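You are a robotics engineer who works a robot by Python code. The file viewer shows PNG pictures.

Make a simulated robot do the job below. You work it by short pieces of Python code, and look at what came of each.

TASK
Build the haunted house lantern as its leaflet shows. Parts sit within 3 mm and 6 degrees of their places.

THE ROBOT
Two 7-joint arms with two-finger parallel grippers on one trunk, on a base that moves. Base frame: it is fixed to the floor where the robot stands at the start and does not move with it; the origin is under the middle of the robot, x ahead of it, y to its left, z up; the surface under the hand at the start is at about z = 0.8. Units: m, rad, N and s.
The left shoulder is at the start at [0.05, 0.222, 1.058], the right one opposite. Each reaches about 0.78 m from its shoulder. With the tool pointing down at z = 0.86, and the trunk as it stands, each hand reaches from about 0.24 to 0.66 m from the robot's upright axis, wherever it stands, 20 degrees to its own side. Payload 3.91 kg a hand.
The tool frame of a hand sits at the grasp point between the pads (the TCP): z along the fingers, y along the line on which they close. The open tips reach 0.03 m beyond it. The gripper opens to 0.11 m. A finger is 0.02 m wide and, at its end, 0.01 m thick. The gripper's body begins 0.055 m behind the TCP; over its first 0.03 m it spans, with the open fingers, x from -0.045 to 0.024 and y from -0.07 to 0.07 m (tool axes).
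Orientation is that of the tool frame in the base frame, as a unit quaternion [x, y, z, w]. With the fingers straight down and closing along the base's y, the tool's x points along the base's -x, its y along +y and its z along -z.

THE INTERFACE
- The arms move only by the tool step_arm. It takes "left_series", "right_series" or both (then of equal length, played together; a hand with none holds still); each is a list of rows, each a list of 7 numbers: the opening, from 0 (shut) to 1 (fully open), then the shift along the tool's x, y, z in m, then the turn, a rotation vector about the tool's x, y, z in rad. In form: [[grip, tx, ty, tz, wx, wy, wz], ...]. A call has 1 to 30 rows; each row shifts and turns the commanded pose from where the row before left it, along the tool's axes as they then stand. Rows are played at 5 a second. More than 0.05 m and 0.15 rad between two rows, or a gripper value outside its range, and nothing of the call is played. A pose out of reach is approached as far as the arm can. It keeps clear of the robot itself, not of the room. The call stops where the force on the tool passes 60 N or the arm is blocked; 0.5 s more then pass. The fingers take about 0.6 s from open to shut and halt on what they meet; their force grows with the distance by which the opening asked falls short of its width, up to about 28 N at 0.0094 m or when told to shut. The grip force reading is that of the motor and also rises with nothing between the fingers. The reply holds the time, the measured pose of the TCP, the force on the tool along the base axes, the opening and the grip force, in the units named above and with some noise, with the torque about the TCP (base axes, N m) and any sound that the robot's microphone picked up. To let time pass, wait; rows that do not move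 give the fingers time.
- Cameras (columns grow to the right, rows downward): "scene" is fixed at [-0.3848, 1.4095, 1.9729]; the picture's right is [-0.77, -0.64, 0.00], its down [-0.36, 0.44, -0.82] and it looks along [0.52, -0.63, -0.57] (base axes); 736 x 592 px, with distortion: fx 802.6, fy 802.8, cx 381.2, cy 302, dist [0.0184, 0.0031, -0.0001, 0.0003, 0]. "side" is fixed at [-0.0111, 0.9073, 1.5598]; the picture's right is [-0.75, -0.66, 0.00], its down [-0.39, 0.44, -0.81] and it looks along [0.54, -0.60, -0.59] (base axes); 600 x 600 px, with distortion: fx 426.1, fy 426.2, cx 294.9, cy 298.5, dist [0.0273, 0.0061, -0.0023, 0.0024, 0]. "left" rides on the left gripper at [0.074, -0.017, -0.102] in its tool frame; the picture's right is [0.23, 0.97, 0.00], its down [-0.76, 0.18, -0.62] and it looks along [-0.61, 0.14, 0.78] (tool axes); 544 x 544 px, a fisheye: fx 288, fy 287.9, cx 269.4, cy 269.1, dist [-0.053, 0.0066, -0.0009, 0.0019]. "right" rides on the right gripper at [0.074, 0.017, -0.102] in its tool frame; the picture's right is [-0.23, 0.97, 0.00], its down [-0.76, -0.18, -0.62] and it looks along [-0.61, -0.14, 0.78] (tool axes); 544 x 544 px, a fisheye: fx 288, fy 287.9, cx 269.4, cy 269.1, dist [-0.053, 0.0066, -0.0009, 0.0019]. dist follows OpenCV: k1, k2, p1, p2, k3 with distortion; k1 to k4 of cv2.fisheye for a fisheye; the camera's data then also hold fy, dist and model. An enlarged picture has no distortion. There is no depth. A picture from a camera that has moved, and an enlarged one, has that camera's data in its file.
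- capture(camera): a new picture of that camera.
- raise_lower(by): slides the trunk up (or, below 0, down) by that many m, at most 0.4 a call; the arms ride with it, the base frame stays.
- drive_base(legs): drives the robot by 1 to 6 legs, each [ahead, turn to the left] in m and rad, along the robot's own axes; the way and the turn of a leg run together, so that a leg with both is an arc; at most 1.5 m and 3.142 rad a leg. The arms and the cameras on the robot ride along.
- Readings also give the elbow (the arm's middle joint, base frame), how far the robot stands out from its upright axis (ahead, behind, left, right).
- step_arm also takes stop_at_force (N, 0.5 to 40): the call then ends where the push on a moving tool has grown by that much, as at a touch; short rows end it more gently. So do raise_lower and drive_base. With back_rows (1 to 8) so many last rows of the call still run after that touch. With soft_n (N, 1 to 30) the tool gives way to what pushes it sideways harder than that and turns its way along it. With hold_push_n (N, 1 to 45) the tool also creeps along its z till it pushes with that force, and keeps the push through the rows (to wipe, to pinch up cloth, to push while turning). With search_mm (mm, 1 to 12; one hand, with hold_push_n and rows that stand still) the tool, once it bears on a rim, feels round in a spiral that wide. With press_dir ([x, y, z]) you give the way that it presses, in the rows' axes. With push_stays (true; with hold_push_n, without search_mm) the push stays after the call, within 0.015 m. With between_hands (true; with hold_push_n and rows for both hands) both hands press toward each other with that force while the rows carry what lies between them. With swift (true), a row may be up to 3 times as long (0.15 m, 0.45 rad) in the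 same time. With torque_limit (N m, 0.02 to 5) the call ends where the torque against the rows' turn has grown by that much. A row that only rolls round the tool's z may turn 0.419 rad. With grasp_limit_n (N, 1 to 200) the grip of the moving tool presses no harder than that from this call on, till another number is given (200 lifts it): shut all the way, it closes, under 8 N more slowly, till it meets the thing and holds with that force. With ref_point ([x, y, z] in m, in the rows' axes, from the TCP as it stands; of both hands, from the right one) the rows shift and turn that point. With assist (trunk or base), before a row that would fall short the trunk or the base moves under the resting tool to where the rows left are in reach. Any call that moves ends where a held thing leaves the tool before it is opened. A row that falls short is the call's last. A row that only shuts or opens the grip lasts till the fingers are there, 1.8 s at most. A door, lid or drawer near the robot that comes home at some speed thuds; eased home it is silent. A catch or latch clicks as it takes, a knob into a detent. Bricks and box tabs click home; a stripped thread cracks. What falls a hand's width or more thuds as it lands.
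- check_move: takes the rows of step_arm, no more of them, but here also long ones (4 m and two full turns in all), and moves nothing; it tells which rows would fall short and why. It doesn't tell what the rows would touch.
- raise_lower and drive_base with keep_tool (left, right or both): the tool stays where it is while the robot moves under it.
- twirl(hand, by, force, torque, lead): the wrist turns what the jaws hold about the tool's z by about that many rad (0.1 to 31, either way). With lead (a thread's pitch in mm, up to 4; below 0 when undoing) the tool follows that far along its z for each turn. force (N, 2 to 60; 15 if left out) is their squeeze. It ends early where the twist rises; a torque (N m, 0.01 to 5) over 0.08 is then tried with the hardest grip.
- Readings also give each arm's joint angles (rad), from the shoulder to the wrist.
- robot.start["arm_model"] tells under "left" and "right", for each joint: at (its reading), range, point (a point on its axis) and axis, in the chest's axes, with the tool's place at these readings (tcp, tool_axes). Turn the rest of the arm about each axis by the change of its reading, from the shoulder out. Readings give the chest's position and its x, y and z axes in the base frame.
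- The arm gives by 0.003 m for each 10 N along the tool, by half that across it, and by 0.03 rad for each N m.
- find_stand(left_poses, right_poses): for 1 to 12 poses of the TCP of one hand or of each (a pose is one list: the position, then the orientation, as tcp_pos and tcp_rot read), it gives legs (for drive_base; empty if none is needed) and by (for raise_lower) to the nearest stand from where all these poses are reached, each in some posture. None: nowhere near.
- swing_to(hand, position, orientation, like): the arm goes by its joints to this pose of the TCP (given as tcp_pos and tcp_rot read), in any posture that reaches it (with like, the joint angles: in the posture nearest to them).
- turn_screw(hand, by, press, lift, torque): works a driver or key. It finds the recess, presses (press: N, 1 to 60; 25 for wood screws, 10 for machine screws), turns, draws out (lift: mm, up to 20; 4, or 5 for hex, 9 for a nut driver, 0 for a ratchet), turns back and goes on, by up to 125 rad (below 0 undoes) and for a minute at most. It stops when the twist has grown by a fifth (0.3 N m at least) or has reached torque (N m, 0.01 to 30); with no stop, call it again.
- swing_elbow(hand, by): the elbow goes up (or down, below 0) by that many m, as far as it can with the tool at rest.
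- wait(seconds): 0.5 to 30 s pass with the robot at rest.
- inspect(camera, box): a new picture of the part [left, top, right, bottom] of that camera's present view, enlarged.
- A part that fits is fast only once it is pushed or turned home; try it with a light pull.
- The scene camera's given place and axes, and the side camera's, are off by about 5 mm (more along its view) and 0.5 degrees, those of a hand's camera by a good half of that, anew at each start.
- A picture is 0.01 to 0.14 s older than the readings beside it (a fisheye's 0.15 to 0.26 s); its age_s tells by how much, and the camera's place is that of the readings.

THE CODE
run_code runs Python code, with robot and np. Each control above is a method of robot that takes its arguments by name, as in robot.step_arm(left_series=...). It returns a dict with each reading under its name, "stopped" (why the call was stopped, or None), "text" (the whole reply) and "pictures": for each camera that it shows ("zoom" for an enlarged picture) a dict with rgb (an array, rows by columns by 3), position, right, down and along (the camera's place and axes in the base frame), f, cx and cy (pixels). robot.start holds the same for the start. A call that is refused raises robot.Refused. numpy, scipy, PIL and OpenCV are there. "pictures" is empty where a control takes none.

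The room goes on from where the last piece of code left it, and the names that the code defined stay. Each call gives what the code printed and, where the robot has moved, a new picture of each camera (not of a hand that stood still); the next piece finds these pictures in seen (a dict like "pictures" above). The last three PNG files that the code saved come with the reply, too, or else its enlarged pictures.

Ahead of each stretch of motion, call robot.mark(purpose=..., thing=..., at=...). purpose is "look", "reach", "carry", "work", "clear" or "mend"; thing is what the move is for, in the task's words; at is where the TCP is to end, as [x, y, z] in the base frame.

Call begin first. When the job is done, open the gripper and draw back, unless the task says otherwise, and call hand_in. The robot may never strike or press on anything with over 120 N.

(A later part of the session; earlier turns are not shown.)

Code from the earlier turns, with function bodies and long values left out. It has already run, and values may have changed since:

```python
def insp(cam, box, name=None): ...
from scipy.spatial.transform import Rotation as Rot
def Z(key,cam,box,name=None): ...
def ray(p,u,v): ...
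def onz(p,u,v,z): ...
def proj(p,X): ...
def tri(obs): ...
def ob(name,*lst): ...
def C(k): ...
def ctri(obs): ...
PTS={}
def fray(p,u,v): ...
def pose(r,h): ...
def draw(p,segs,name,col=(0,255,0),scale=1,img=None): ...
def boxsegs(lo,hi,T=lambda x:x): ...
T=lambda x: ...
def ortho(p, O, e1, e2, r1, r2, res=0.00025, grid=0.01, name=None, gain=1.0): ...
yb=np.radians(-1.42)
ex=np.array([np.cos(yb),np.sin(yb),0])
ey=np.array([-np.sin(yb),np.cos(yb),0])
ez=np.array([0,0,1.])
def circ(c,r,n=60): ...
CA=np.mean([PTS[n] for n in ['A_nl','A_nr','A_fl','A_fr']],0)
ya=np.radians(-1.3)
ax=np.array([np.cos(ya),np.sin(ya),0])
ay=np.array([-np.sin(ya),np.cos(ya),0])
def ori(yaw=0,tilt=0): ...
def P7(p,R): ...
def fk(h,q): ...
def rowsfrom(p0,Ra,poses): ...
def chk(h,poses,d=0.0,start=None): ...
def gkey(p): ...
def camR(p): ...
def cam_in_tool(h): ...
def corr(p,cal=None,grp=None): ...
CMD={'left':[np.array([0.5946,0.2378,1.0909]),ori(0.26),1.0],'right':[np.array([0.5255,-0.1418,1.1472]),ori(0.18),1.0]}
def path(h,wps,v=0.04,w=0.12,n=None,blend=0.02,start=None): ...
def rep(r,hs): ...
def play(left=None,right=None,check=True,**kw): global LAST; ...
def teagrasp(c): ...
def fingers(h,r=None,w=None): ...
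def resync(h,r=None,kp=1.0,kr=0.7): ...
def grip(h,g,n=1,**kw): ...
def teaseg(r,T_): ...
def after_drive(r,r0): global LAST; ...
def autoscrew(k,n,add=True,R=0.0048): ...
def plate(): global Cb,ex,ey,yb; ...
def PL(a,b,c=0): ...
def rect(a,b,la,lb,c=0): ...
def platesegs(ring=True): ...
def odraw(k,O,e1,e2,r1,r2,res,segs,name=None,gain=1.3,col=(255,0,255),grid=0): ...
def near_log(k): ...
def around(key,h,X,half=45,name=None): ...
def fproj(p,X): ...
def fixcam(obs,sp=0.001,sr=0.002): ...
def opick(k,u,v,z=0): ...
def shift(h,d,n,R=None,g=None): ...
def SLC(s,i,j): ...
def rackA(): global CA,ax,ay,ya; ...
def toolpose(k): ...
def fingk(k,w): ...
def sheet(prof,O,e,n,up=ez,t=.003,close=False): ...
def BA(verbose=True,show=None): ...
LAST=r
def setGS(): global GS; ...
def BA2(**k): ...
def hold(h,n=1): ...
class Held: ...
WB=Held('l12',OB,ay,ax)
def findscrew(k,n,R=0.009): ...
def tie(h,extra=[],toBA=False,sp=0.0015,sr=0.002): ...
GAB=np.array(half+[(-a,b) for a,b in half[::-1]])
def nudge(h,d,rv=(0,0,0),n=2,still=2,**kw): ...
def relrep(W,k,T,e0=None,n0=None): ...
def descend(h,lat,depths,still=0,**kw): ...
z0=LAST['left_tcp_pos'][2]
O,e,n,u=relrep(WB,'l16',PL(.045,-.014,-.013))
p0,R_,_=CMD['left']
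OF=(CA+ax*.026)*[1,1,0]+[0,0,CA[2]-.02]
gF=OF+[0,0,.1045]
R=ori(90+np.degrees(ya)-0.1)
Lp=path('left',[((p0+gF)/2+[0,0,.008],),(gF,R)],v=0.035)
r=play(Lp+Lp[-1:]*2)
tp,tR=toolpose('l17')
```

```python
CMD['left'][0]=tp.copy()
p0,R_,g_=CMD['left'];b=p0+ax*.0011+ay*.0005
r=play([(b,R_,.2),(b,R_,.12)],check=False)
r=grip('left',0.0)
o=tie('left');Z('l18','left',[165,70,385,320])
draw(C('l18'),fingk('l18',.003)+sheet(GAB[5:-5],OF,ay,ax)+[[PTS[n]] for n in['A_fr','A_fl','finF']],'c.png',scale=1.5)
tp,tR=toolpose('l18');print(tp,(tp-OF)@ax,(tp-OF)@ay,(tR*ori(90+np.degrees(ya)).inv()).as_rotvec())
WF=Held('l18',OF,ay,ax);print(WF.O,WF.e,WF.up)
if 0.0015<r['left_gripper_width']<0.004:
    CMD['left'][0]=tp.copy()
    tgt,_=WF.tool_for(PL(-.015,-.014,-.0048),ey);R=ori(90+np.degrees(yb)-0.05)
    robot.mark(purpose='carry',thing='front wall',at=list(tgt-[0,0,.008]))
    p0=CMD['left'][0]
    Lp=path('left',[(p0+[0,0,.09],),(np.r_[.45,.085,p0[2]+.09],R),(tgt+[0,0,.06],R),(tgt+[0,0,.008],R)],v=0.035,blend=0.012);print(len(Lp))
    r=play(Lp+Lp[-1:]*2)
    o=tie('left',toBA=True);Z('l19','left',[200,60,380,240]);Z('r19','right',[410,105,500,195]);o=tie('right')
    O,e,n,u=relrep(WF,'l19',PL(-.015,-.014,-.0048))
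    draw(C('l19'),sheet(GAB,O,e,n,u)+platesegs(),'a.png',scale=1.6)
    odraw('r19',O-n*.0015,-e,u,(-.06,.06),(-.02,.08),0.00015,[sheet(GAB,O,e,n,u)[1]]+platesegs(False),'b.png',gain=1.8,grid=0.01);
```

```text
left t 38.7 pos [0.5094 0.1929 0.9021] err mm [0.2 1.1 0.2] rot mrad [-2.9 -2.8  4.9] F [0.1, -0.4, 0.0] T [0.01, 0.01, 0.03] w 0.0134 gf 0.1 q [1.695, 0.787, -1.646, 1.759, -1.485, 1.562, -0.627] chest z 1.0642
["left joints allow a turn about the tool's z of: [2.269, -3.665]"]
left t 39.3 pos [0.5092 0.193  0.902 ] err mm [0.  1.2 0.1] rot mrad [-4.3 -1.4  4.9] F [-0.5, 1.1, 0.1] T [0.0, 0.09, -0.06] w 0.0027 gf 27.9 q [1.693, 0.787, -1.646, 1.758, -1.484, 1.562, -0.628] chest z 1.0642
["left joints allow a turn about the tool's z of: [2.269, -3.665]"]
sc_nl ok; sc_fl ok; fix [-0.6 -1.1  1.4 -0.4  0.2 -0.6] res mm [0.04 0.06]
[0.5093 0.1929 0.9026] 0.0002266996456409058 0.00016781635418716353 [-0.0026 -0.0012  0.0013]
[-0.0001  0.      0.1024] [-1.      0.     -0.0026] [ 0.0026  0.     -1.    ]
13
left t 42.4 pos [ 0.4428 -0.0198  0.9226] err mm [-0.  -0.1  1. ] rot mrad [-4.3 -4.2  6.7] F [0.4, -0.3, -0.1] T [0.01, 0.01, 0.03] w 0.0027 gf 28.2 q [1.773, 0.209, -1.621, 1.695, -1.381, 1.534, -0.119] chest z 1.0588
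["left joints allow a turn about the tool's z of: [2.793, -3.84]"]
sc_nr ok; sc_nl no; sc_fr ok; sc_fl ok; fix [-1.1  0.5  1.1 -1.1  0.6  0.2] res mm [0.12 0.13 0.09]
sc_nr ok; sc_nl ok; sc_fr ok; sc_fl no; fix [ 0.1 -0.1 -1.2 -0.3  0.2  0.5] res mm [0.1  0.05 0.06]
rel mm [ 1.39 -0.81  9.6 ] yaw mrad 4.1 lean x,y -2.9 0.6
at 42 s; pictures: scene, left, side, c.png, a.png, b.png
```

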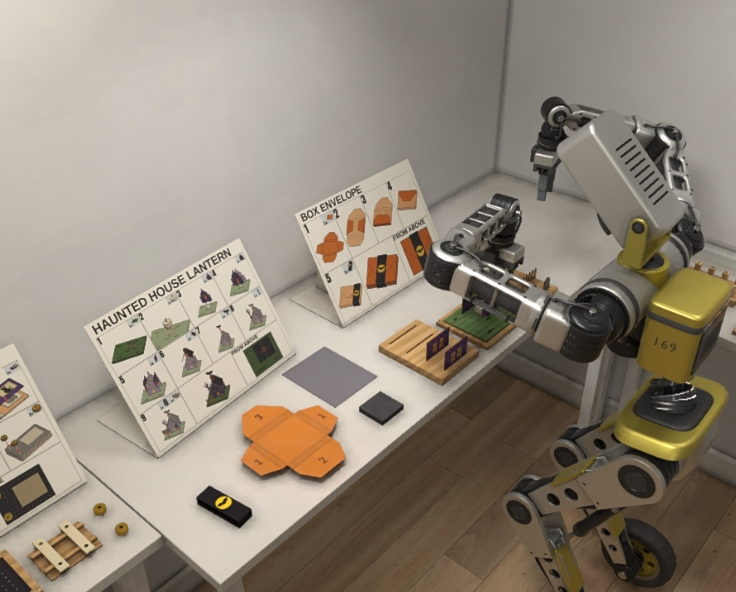

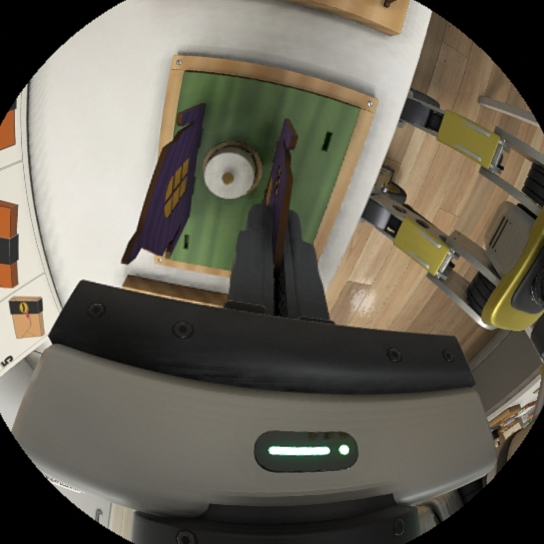

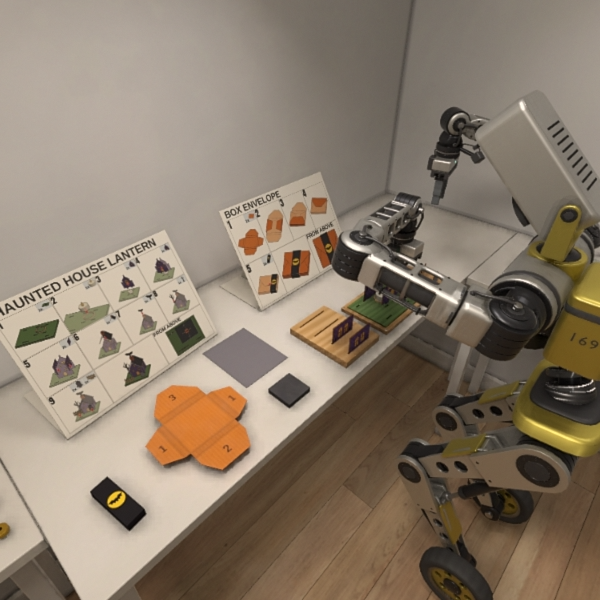

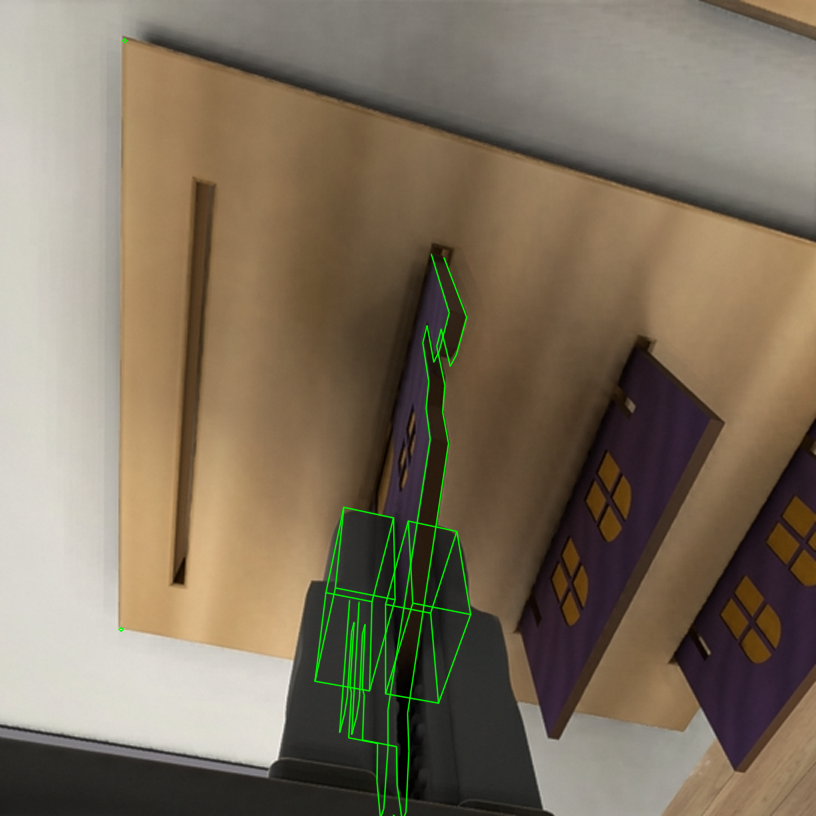

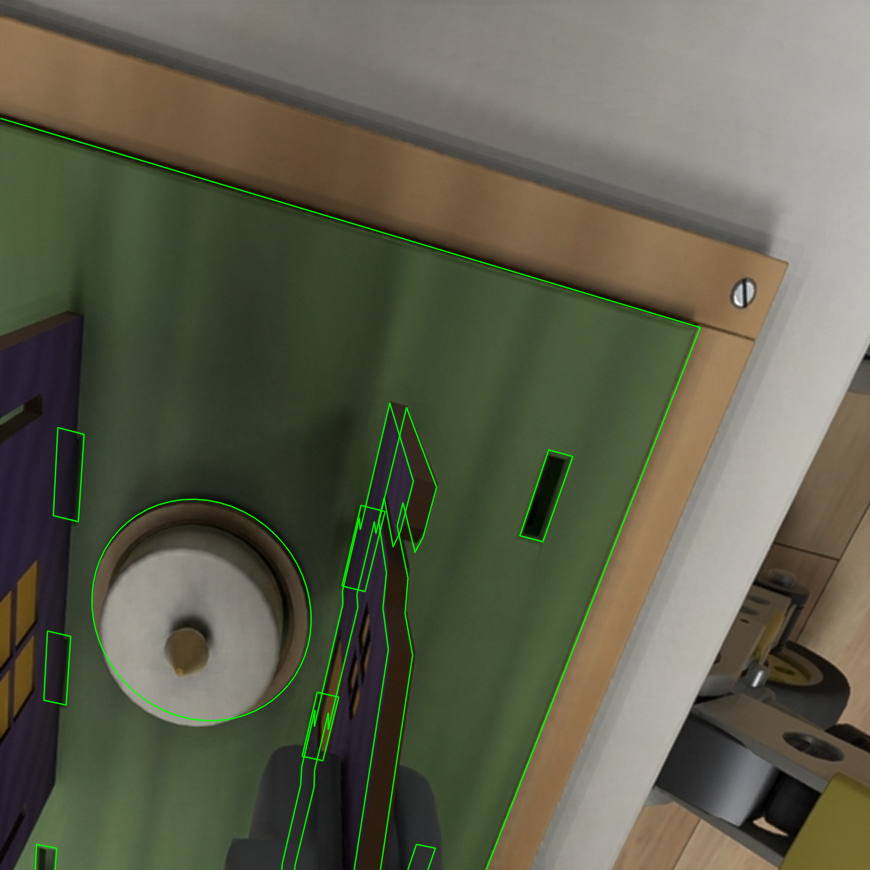

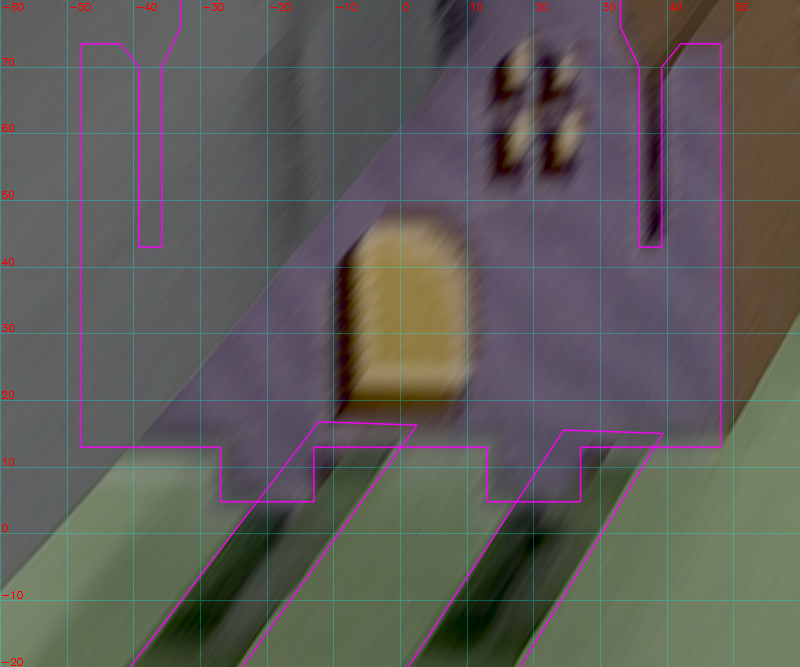

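```python
z0=LAST['left_tcp_pos'][2]
CMD['left'][1]=CMD['left'][1]
r=descend('left',-ex*.0017+ey*.0007,[.003,.006,.008,.010,.012,.0145,.017,.0185,.020,.021],stop_at_force=7)
print('sank',z0-r['left_tcp_pos'][2])
o=tie('left');Z('l20','left',[200,60,380,240])
O,e,n,u=relrep(WF,'l20',PL(-.015,-.014,-.013))
draw(C('l20'),sheet(GAB,O,e,n,u)+platesegs(),'a.png',scale=1.4);
```

```text
left t 44.9 pos [ 0.4421 -0.0176  0.9051] err mm [1.  1.3 4.5] rot mrad [-4.3 -1.4  6.7] F [0.1, -0.8, 0.8] T [0.0, 0.05, -0.02] w 0.0027 gf 28.0 q [1.745, 0.215, -1.644, 1.71, -1.41, 1.51, -0.11] chest z 1.0588
STOPPED stopped in row 10 (left hand): the force on the tool changed by as much as was asked; the commanded pose now lies on the row's line, as far along as the tool got
["left joints allow a turn about the tool's z of: [2.793, -3.142]", "stopped in row 10 (left hand): the force on the tool changed by as much as was asked; the commanded pose now lies on the row's line, as far along as the tool got"]
sank 0.01749999999999996
sc_nr ok; sc_nl no; sc_fr ok; sc_fl no; fix [-0.6  0.5  0.2  0.1  0.1 -0. ] res mm [0.01 0.01]
rel mm [0.55 0.78 0.45] yaw mrad 3.6 lean x,y -3.4 1.6
at 45 s; pictures: scene, left, side, a.png
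```

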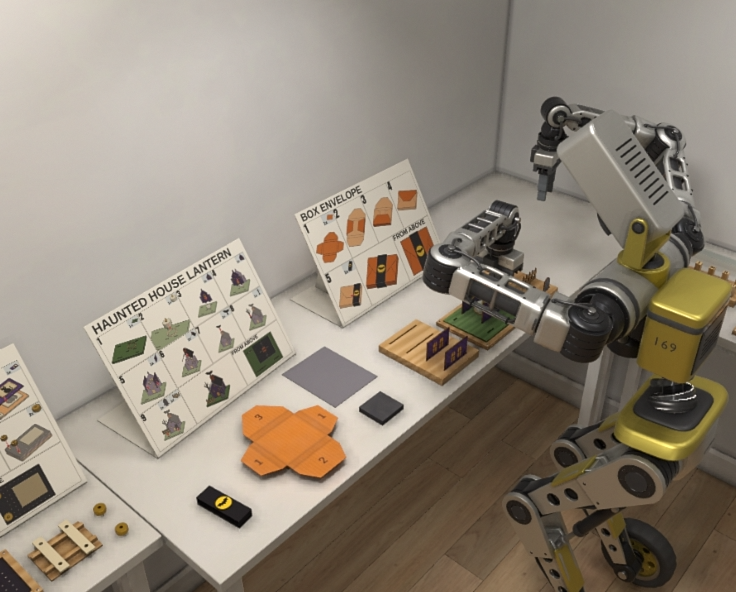

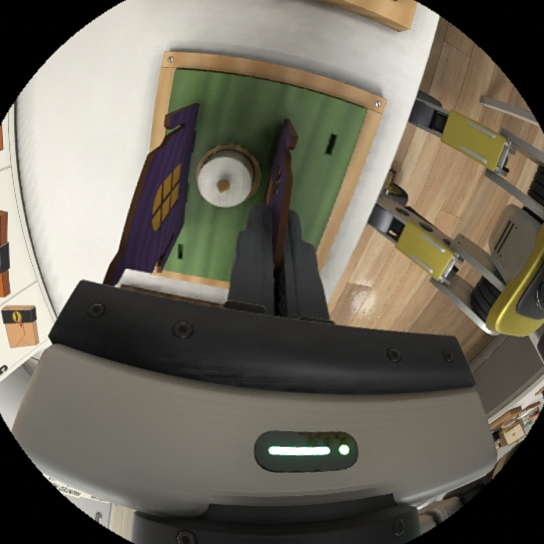

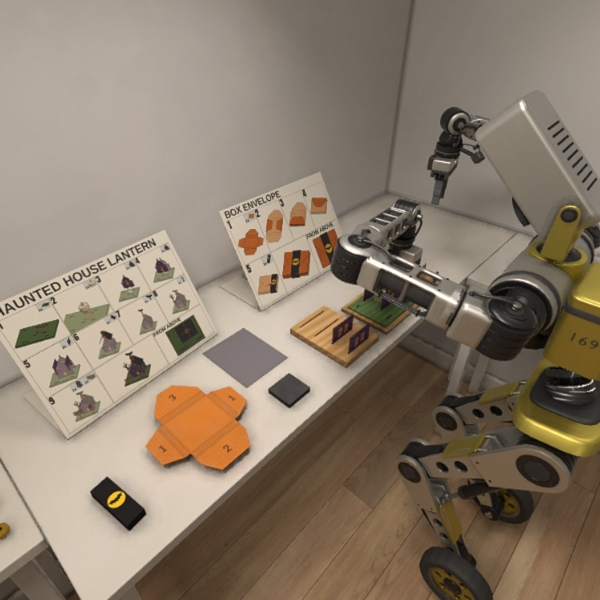

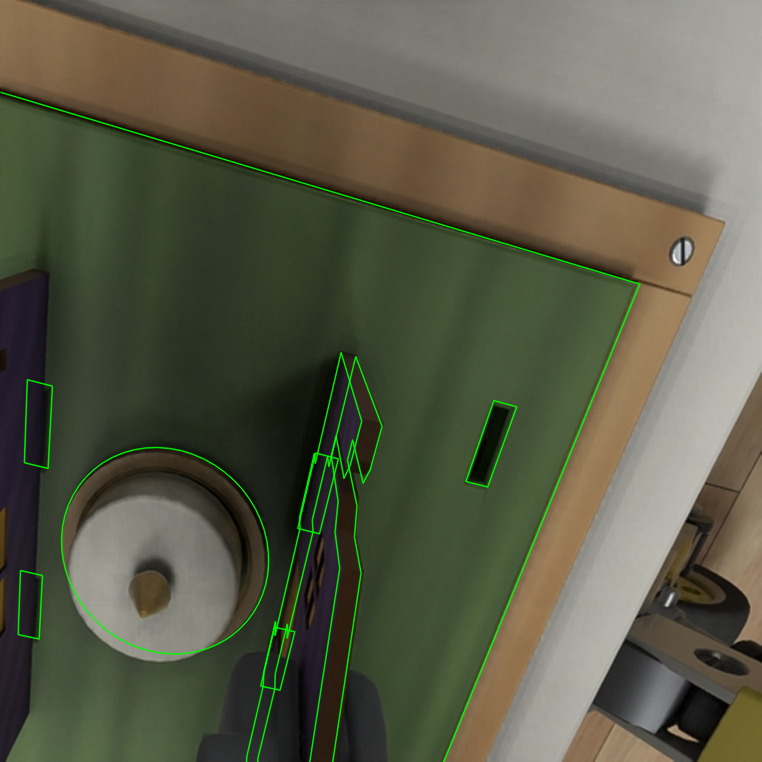

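```python
tp,tR=toolpose('l20');print(tp,CMD['left'][0],(tR*CMD['left'][1].inv()).as_rotvec())
CMD['left'][0]=tp-[0.001,0,0.0005]
robot.mark(purpose='clear',thing='front wall',at=list(tp))
r=grip('left',0.27)
hs=[(0,.005),(.0283,.005),(.0283,.035),(.0317,.035),(.0317,.005),(.041,.005),(.041,.071),(0,.071)]
SIDE=np.array(hs+[(-a,b) for a,b in hs[::-1]])
OS=(CA-ax*.026)*[1,1,0]+[0,0,CA[2]-.02];gS=OS+[0,0,.0835];R=ori(90+np.degrees(ya)-0.2)
robot.mark(purpose='reach',thing='side wall',at=list(gS))
p0=CMD['left'][0]
Lp=path('left',[(p0+ey*.065,),(gS-ay*.07+[.0005,0,.003],R),(gS+[.0005,0,.001],R)],v=0.035,blend=0.012)
r=play(Lp+Lp[-1:]*2)
o=tie('left',toBA=True);Z('l21','left',[165,70,385,320])
draw(C('l21'),fingk('l21',.0297)+sheet(SIDE,OS,ay,ax)+sheet(SIDE,OS-ax*.052,ay,ax)+[[PTS[n]] for n in['A_fr','A_fl','A_nl']],'a.png',scale=1.8)
tp,tR=toolpose('l21');print(tp,(tp-OS)@ax,(tp-OS)@ay,(tR*ori(90+np.degrees(ya)).inv()).as_rotvec())
```

```text
[ 0.443  -0.0187  0.9059] [ 0.4411 -0.0189  0.9051] [-0.0043 -0.0033  0.0045]
left t 45.5 pos [ 0.4421 -0.0175  0.905 ] err mm [ 0.1  1.2 -0.4] rot mrad [-1.4 -1.4  6.7] F [0.6, 0.9, 0.1] T [-0.02, 0.05, -0.01] w 0.0298 gf 0.1 q [1.745, 0.215, -1.644, 1.71, -1.41, 1.51, -0.11] chest z 1.0588
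["left joints allow a turn about the tool's z of: [2.793, -3.142]"]
left t 48.0 pos [0.4559 0.1949 0.8843] err mm [-1.7  1.  -0.4] rot mrad [-1.4 -1.4  6.6] F [-0.3, 1.2, 0.1] T [-0.01, 0.02, -0.01] w 0.0298 gf 0.1 q [1.726, 0.892, -1.707, 1.998, -1.491, 1.513, -0.499] chest z 1.0589
["left joints allow a turn about the tool's z of: [2.443, -3.491]"]
sc_nl ok; sc_fl ok; fix [-0.8 -0.9 -1.   0.1  0.1 -0.5] res mm [0.03 0.05]
[0.4565 0.1945 0.8852] -0.0005965073882241152 0.0005330481233824604 [-0.0012 -0.0014  0.0002]
at 48 s; pictures: scene, left, side, a.png
```

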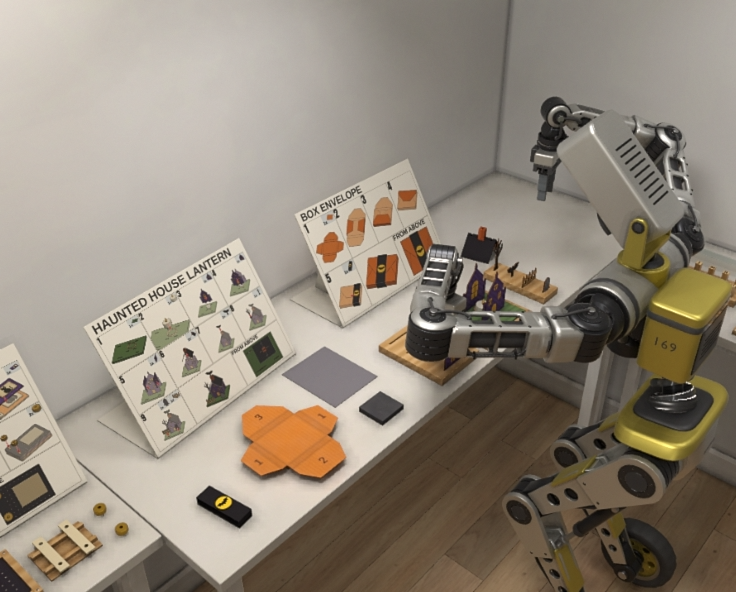

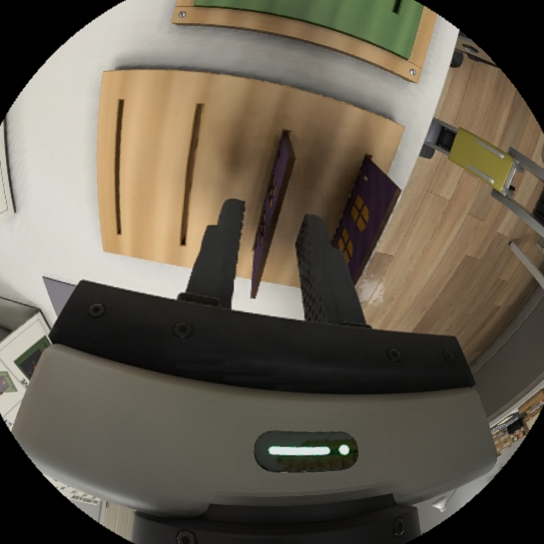

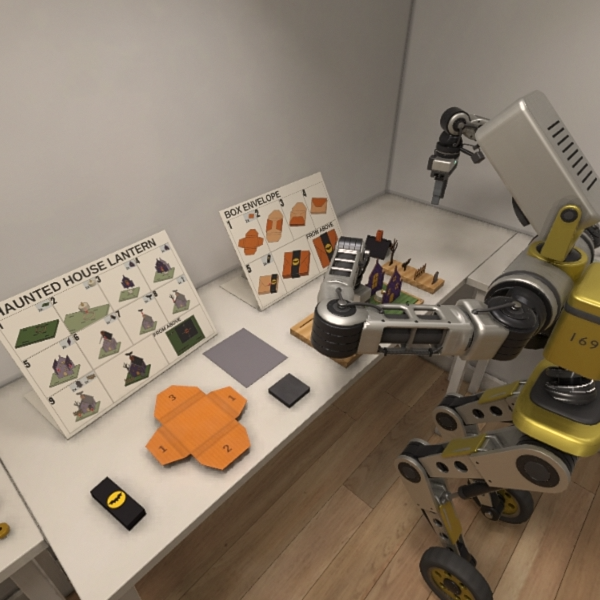

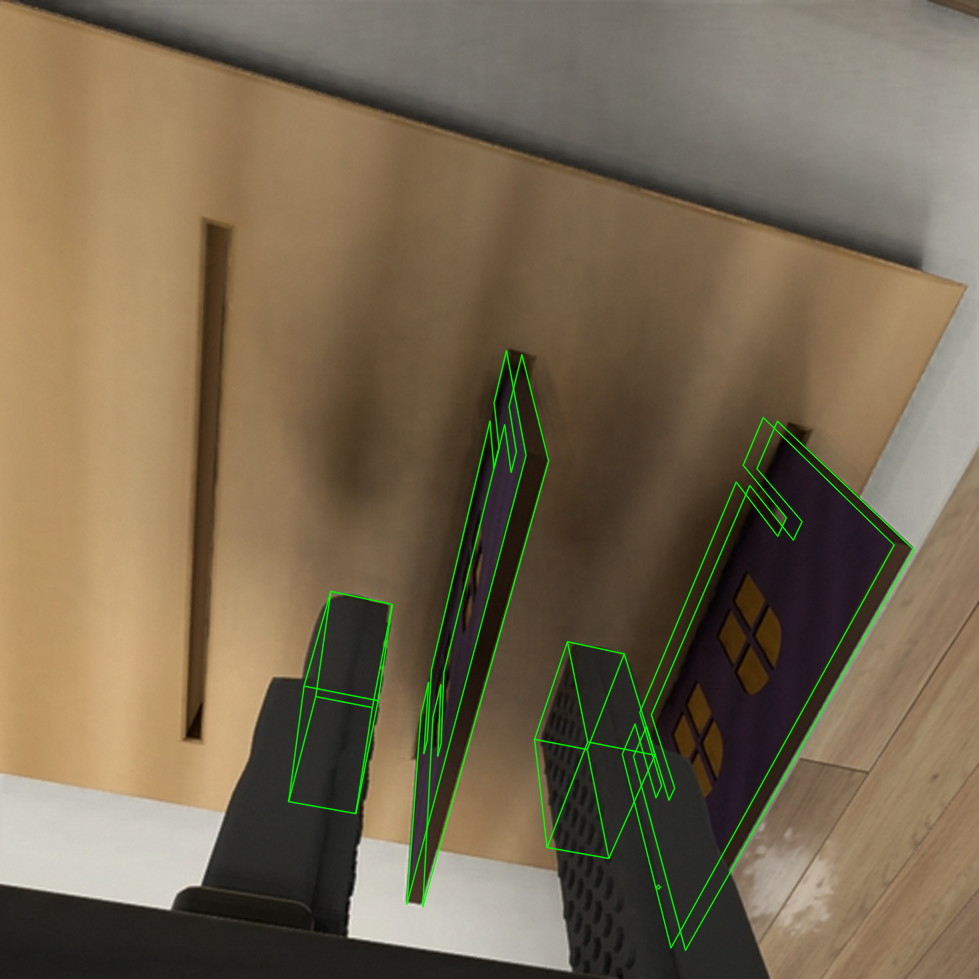

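```python
CMD['left'][0]=tp.copy()
p0,R_,g_=CMD['left'];b=p0+ax*.0007
r=play([(b,R_,.15),(b,R_,0.0)],check=False)
r=grip('left',0.0)
o=tie('left');Z('l22','left',[165,70,385,320])
draw(C('l22'),fingk('l22',.003)+sheet(SIDE,OS,ay,ax),'c.png',scale=1.3)
tp,tR=toolpose('l22');print(tp,(tp-OS)@ax,(tp-OS)@ay,(tR*ori(90+np.degrees(ya)).inv()).as_rotvec())
WS=Held('l22',OS,ay,ax);print(WS.O,WS.e,WS.up)
def house(): return sheet(GAB,PL(.045,-.014,-.013),ey,ex)+sheet(GAB,PL(-.015,-.014,-.013),ey,ex)
if 0.0015<r['left_gripper_width']<0.004:
    CMD['left'][0]=tp.copy()
    TS=PL(.015,.0235,-.005);tgt,_=WS.tool_for(TS,ex);R=Rot.from_euler('z',-np.pi/2+yb-ya)*CMD['left'][1]
    robot.mark(purpose='carry',thing='side wall',at=list(tgt))
    p0=CMD['left'][0]
    Lp=path('left',[(p0+[0,0,.045],),(np.r_[.465,.14,p0[2]+.10],ori(55)),(tgt+[0,0.03,.10],R),(tgt+[0,.001,.088],R),(tgt+[0,.001,.067],R)],v=0.03,w=0.135,blend=0.008);print(len(Lp))
    r=play(Lp+Lp[-1:]*2)
    o=tie('left',toBA=True);Z('l23','left',[170,60,380,270]);Z('r23','right',[425,120,525,210]);o=tie('right')
    O,e,n,u=relrep(WS,'l23',TS,e0=ex)
    draw(C('l23'),sheet(SIDE,O,e,n,u)+house(),'a.png',scale=1.6)
    draw(C('r23'),sheet(SIDE,O,e,n,u)+house(),'b.png',scale=1.6)
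```

```text
left t 48.7 pos [0.4574 0.1944 0.8845] err mm [ 0.2 -0.1 -0.7] rot mrad [-4.3 -1.4  3.8] F [-0.9, 0.3, 0.5] T [-0.03, 0.04, -0.01] w 0.0019 gf 27.3 q [1.724, 0.888, -1.705, 1.991, -1.489, 1.515, -0.503] chest z 1.0589
["left joints allow a turn about the tool's z of: [2.443, -3.491]"]
left t 49.0 pos [0.4573 0.1944 0.8843] err mm [ 0.1 -0.1 -0.9] rot mrad [-4.3 -1.4  3.8] F [0.3, -0.4, 0.2] T [-0.02, 0.05, -0.06] w 0.0018 gf 27.9 q [1.724, 0.888, -1.705, 1.991, -1.489, 1.515, -0.503] chest z 1.0589
["left joints allow a turn about the tool's z of: [2.443, -3.491]"]
sc_nl ok; sc_fl ok; fix [ 0.8  0.6  1.  -0.1 -0.2 -0.2] res mm [0.04 0.04]
[0.4577 0.1944 0.8849] 0.0005577005792452239 0.0005298761174142455 [-0.0035  0.0001  0.001 ]
[0.0002 0.     0.0847] [-1.      0.     -0.0035] [ 0.0035  0.     -1.    ]
17
left t 52.9 pos [0.4757 0.0166 0.9623] err mm [ 1.4 -1.3 -0.4] rot mrad [-2.1 -4.   3.1] F [-0.1, 0.1, 0.4] T [0.03, 0.05, 0.02] w 0.0018 gf 27.9 q [1.77, 0.297, -1.511, 1.618, -1.375, 1.676, -1.833] chest z 1.0585
["left joints allow a turn about the tool's z of: [1.047, -5.411]"]
sc_nr ok; sc_nl ok; sc_fr ok; sc_fl ok; fix [-0.2 -0.3  1.4  0.5  0.6 -0.7] res mm [0.08 0.07 0.09 0.1 ]
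sc_nr ok; sc_nl ok; sc_fr ok; sc_fl no; fix [ 0.  -0.1 -1.2 -0.3  0.   0.4] res mm [0.08 0.01 0.06]
rel mm [ 3.07 -0.74 67.54] yaw mrad -1.6 lean x,y -3.7 2.3
at 53 s; pictures: scene, left, side, c.png, a.png, b.png
```

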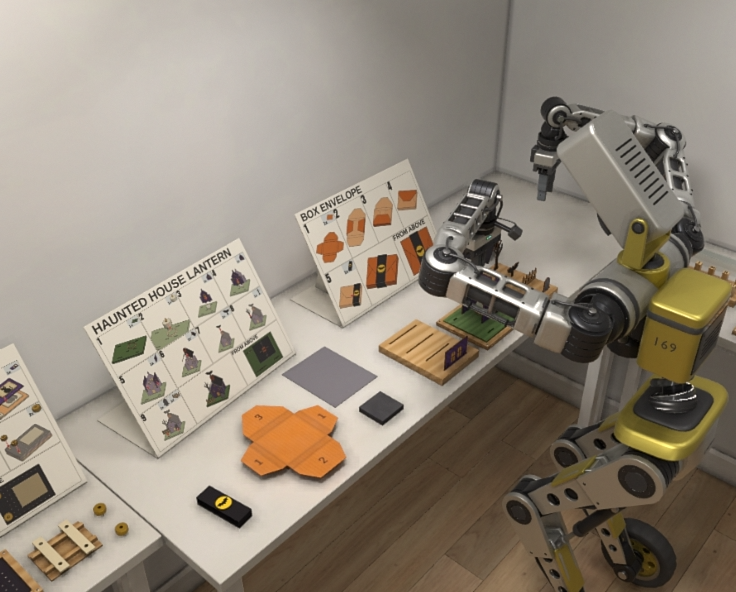

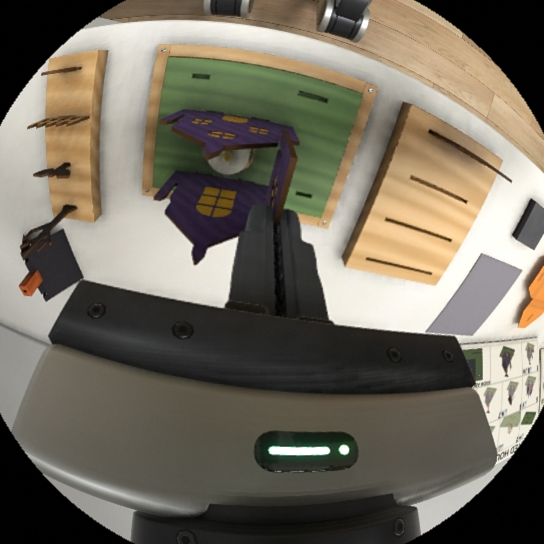

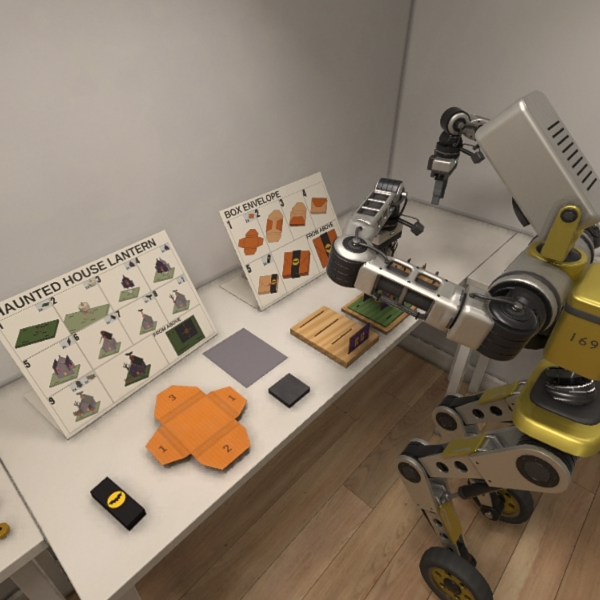

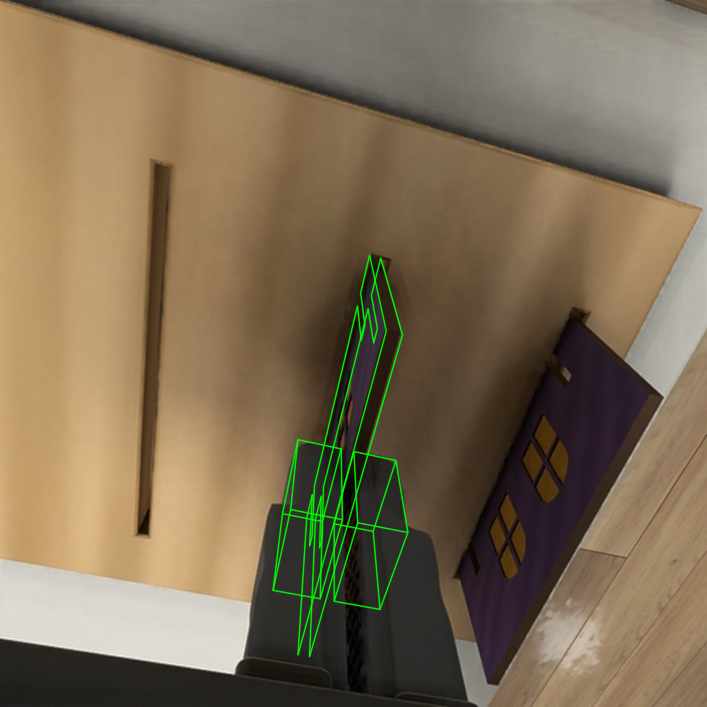

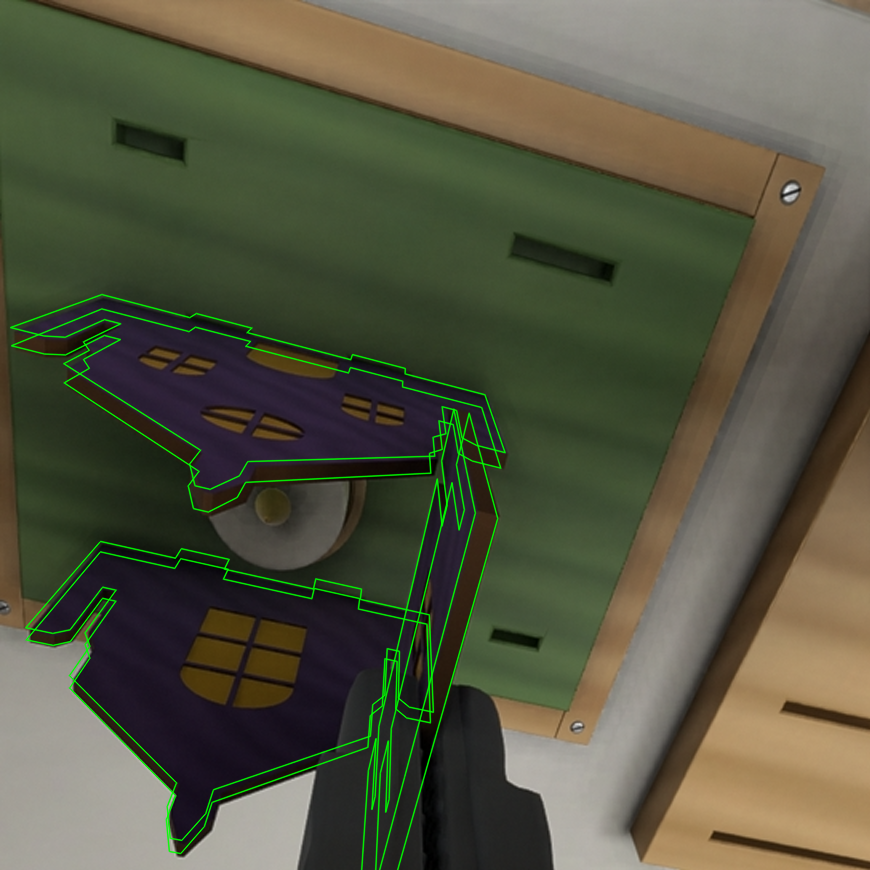

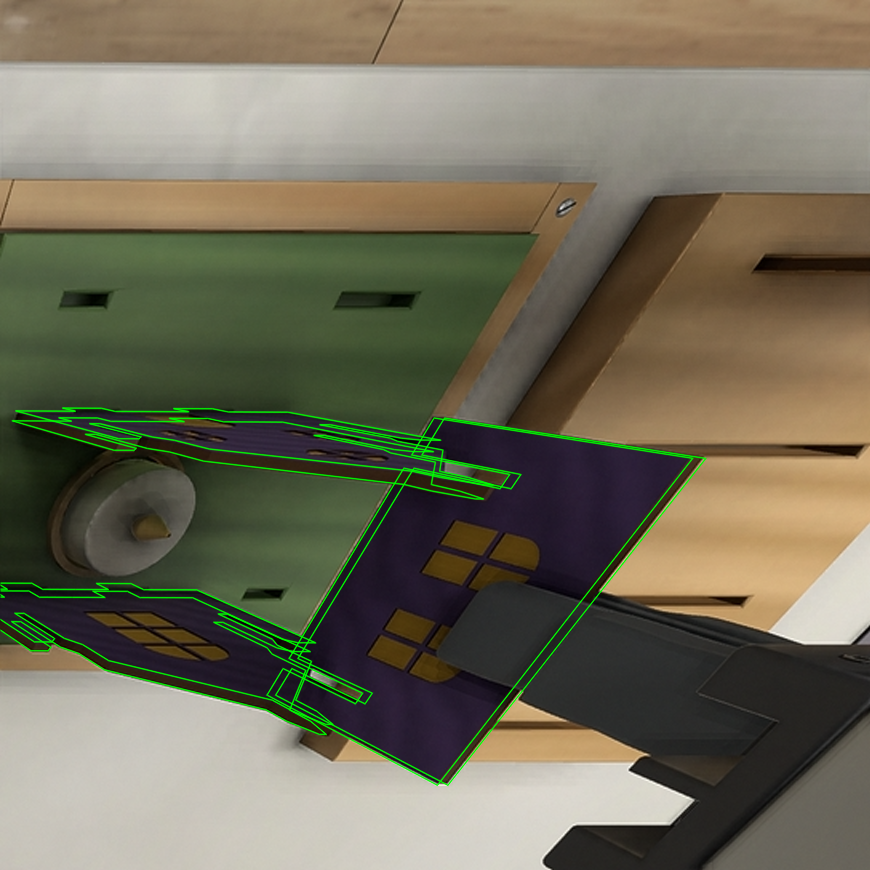

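```python
odraw('r23',O-ey*.0015,-e,u,(-.05,.05),(-.005,.08),0.00015,[],'c.png',gain=1.8,grid=0.01)
r=descend('left',-ex*.0032+ey*.0012,[.002,.006,.011,.016,.021,.026,.030,.033],still=2,stop_at_force=5)
o=tie('left');Z('l24','left',[170,60,380,270]);Z('r24','right',[425,120,525,210]);o=tie('right')
O,e,n,u=relrep(WS,'l24',TS,e0=ex)
draw(C('l24'),sheet(SIDE,O,e,n,u)+house(),'a.png',scale=1.5)
draw(C('r24'),[],'b.png',scale=1.5);
```

```text
left t 55.1 pos [0.4732 0.019  0.9291] err mm [ 2.1 -0.2 -0.6] rot mrad [-2.  -2.   3.1] F [-0.3, -0.1, -0.4] T [-0.01, -0.01, -0.01] w 0.0018 gf 28.2 q [1.714, 0.312, -1.546, 1.665, -1.428, 1.623, -1.812] chest z 1.0585
["left joints allow a turn about the tool's z of: [1.047, -4.887]"]
sc_nr ok; sc_nl ok; sc_fr ok; sc_fl ok; fix [-0.1 -0.2  0.8  0.3  0.5  0.1] res mm [0.06 0.07 0.06 0.06]
sc_nr ok; sc_nl ok; sc_fr ok; sc_fl no; fix [ 0.1 -0.1 -1.2 -0.2  0.1  0.5] res mm [0.09 0.03 0.07]
rel mm [-0.62  0.58 34.02] yaw mrad -0.4 lean x,y -2.9 0.8
at 55 s; pictures: scene, left, side, c.png, a.png, b.png
```

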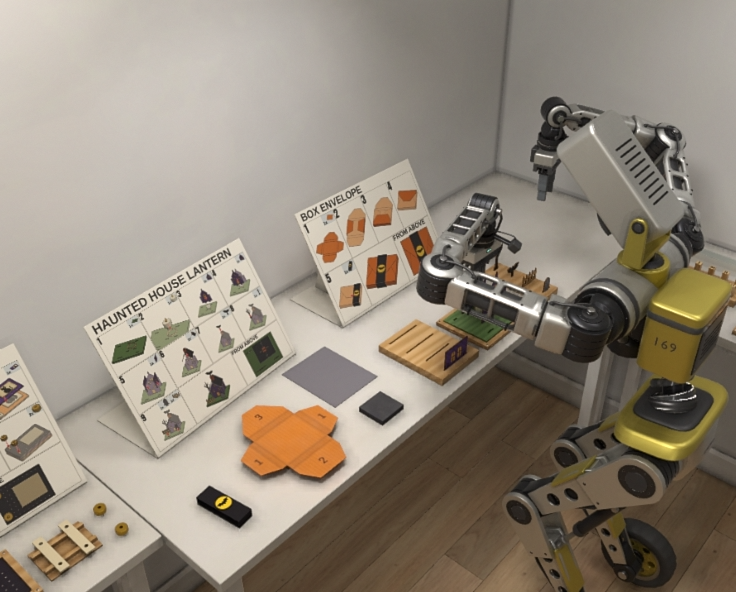

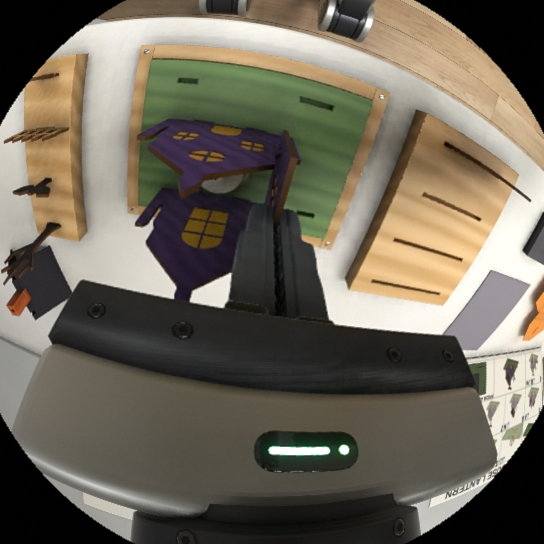

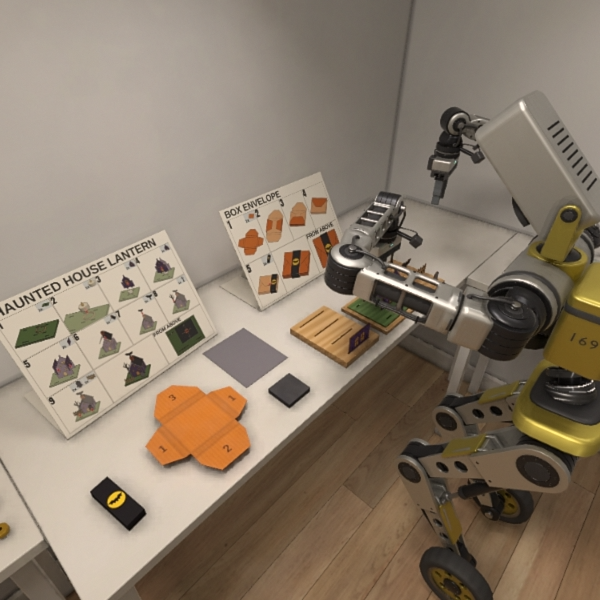

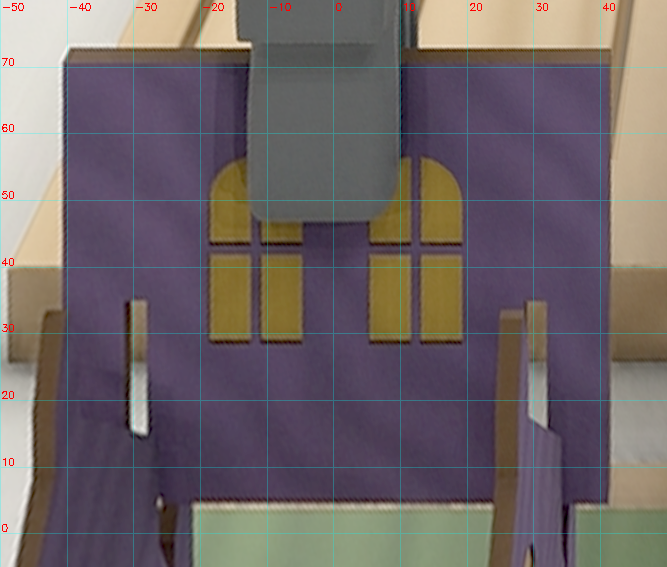

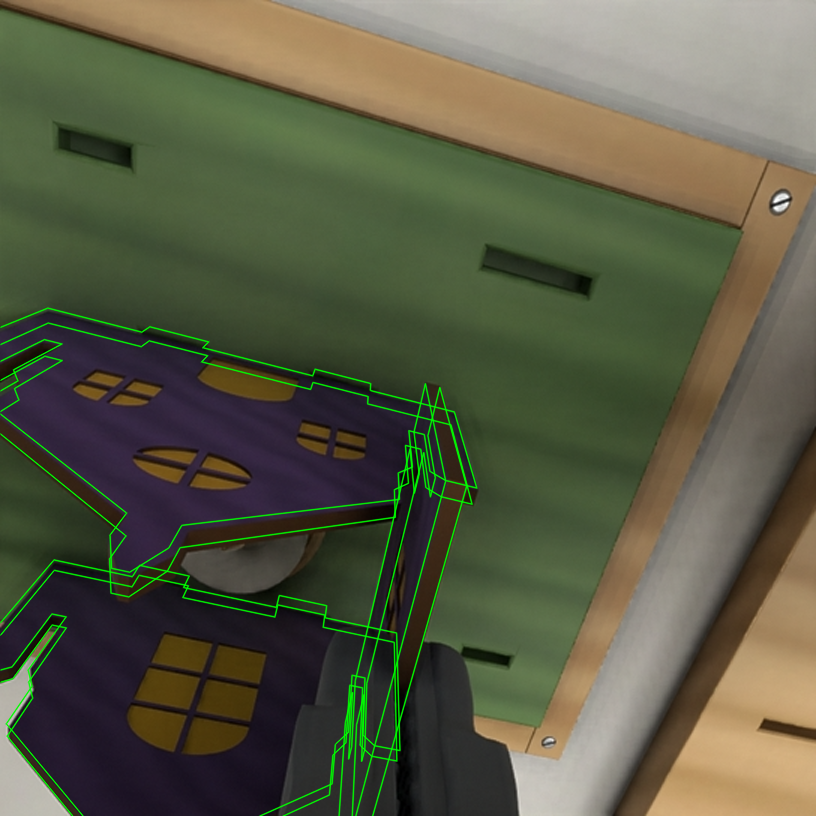

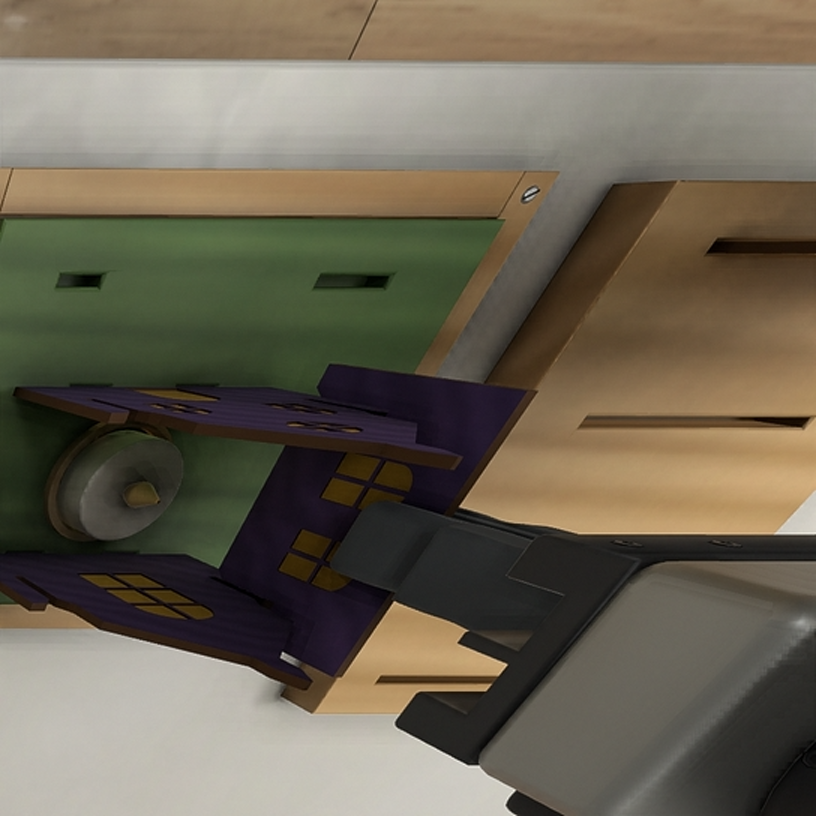

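```python
z0=LAST['left_tcp_pos'][2]
r=descend('left',ex*.0009-ey*.0002,[.001,.003,.006,.009,.013,.018,.023,.028,.032,.034,.0355,.037,.038],stop_at_force=7)
print('sank',z0-r['left_tcp_pos'][2])
o=tie('left');Z('l25','left',[170,60,380,270]);Z('r25','right',[425,120,525,210])
O,e,n,u=relrep(WS,'l25',TS,e0=ex)
draw(C('l25'),sheet(SIDE,O,e,n,u),'a.png',scale=1.4)
draw(C('r25'),[],'b.png',scale=1.4);
```

```text
left t 58.2 pos [0.4731 0.019  0.8966] err mm [1.1 0.1 4.9] rot mrad [-5.9  4.1  3.1] F [-0.2, -0.6, 1.0] T [-0.02, 0.02, -0.04] w 0.0018 gf 27.8 q [1.656, 0.319, -1.585, 1.679, -1.484, 1.571, -1.812] chest z 1.0585
STOPPED stopped in row 13 (left hand): the force on the tool changed by as much as was asked; the commanded pose now lies on the row's line, as far along as the tool got
["left joints allow a turn about the tool's z of: [1.047, -4.887]", "stopped in row 13 (left hand): the force on the tool changed by as much as was asked; the commanded pose now lies on the row's line, as far along as the tool got"]
sank 0.032500000000000084
sc_nr ok; sc_nl ok; sc_fr ok; sc_fl ok; fix [ 1.2 -1.3  0.1 -0.   0.3 -0. ] res mm [0.04 0.04 0.05 0.07]
rel mm [-0.06  0.73  1.  ] yaw mrad -0.8 lean x,y 0.0 3.5
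at 58 s; pictures: scene, left, side, a.png, b.png
```

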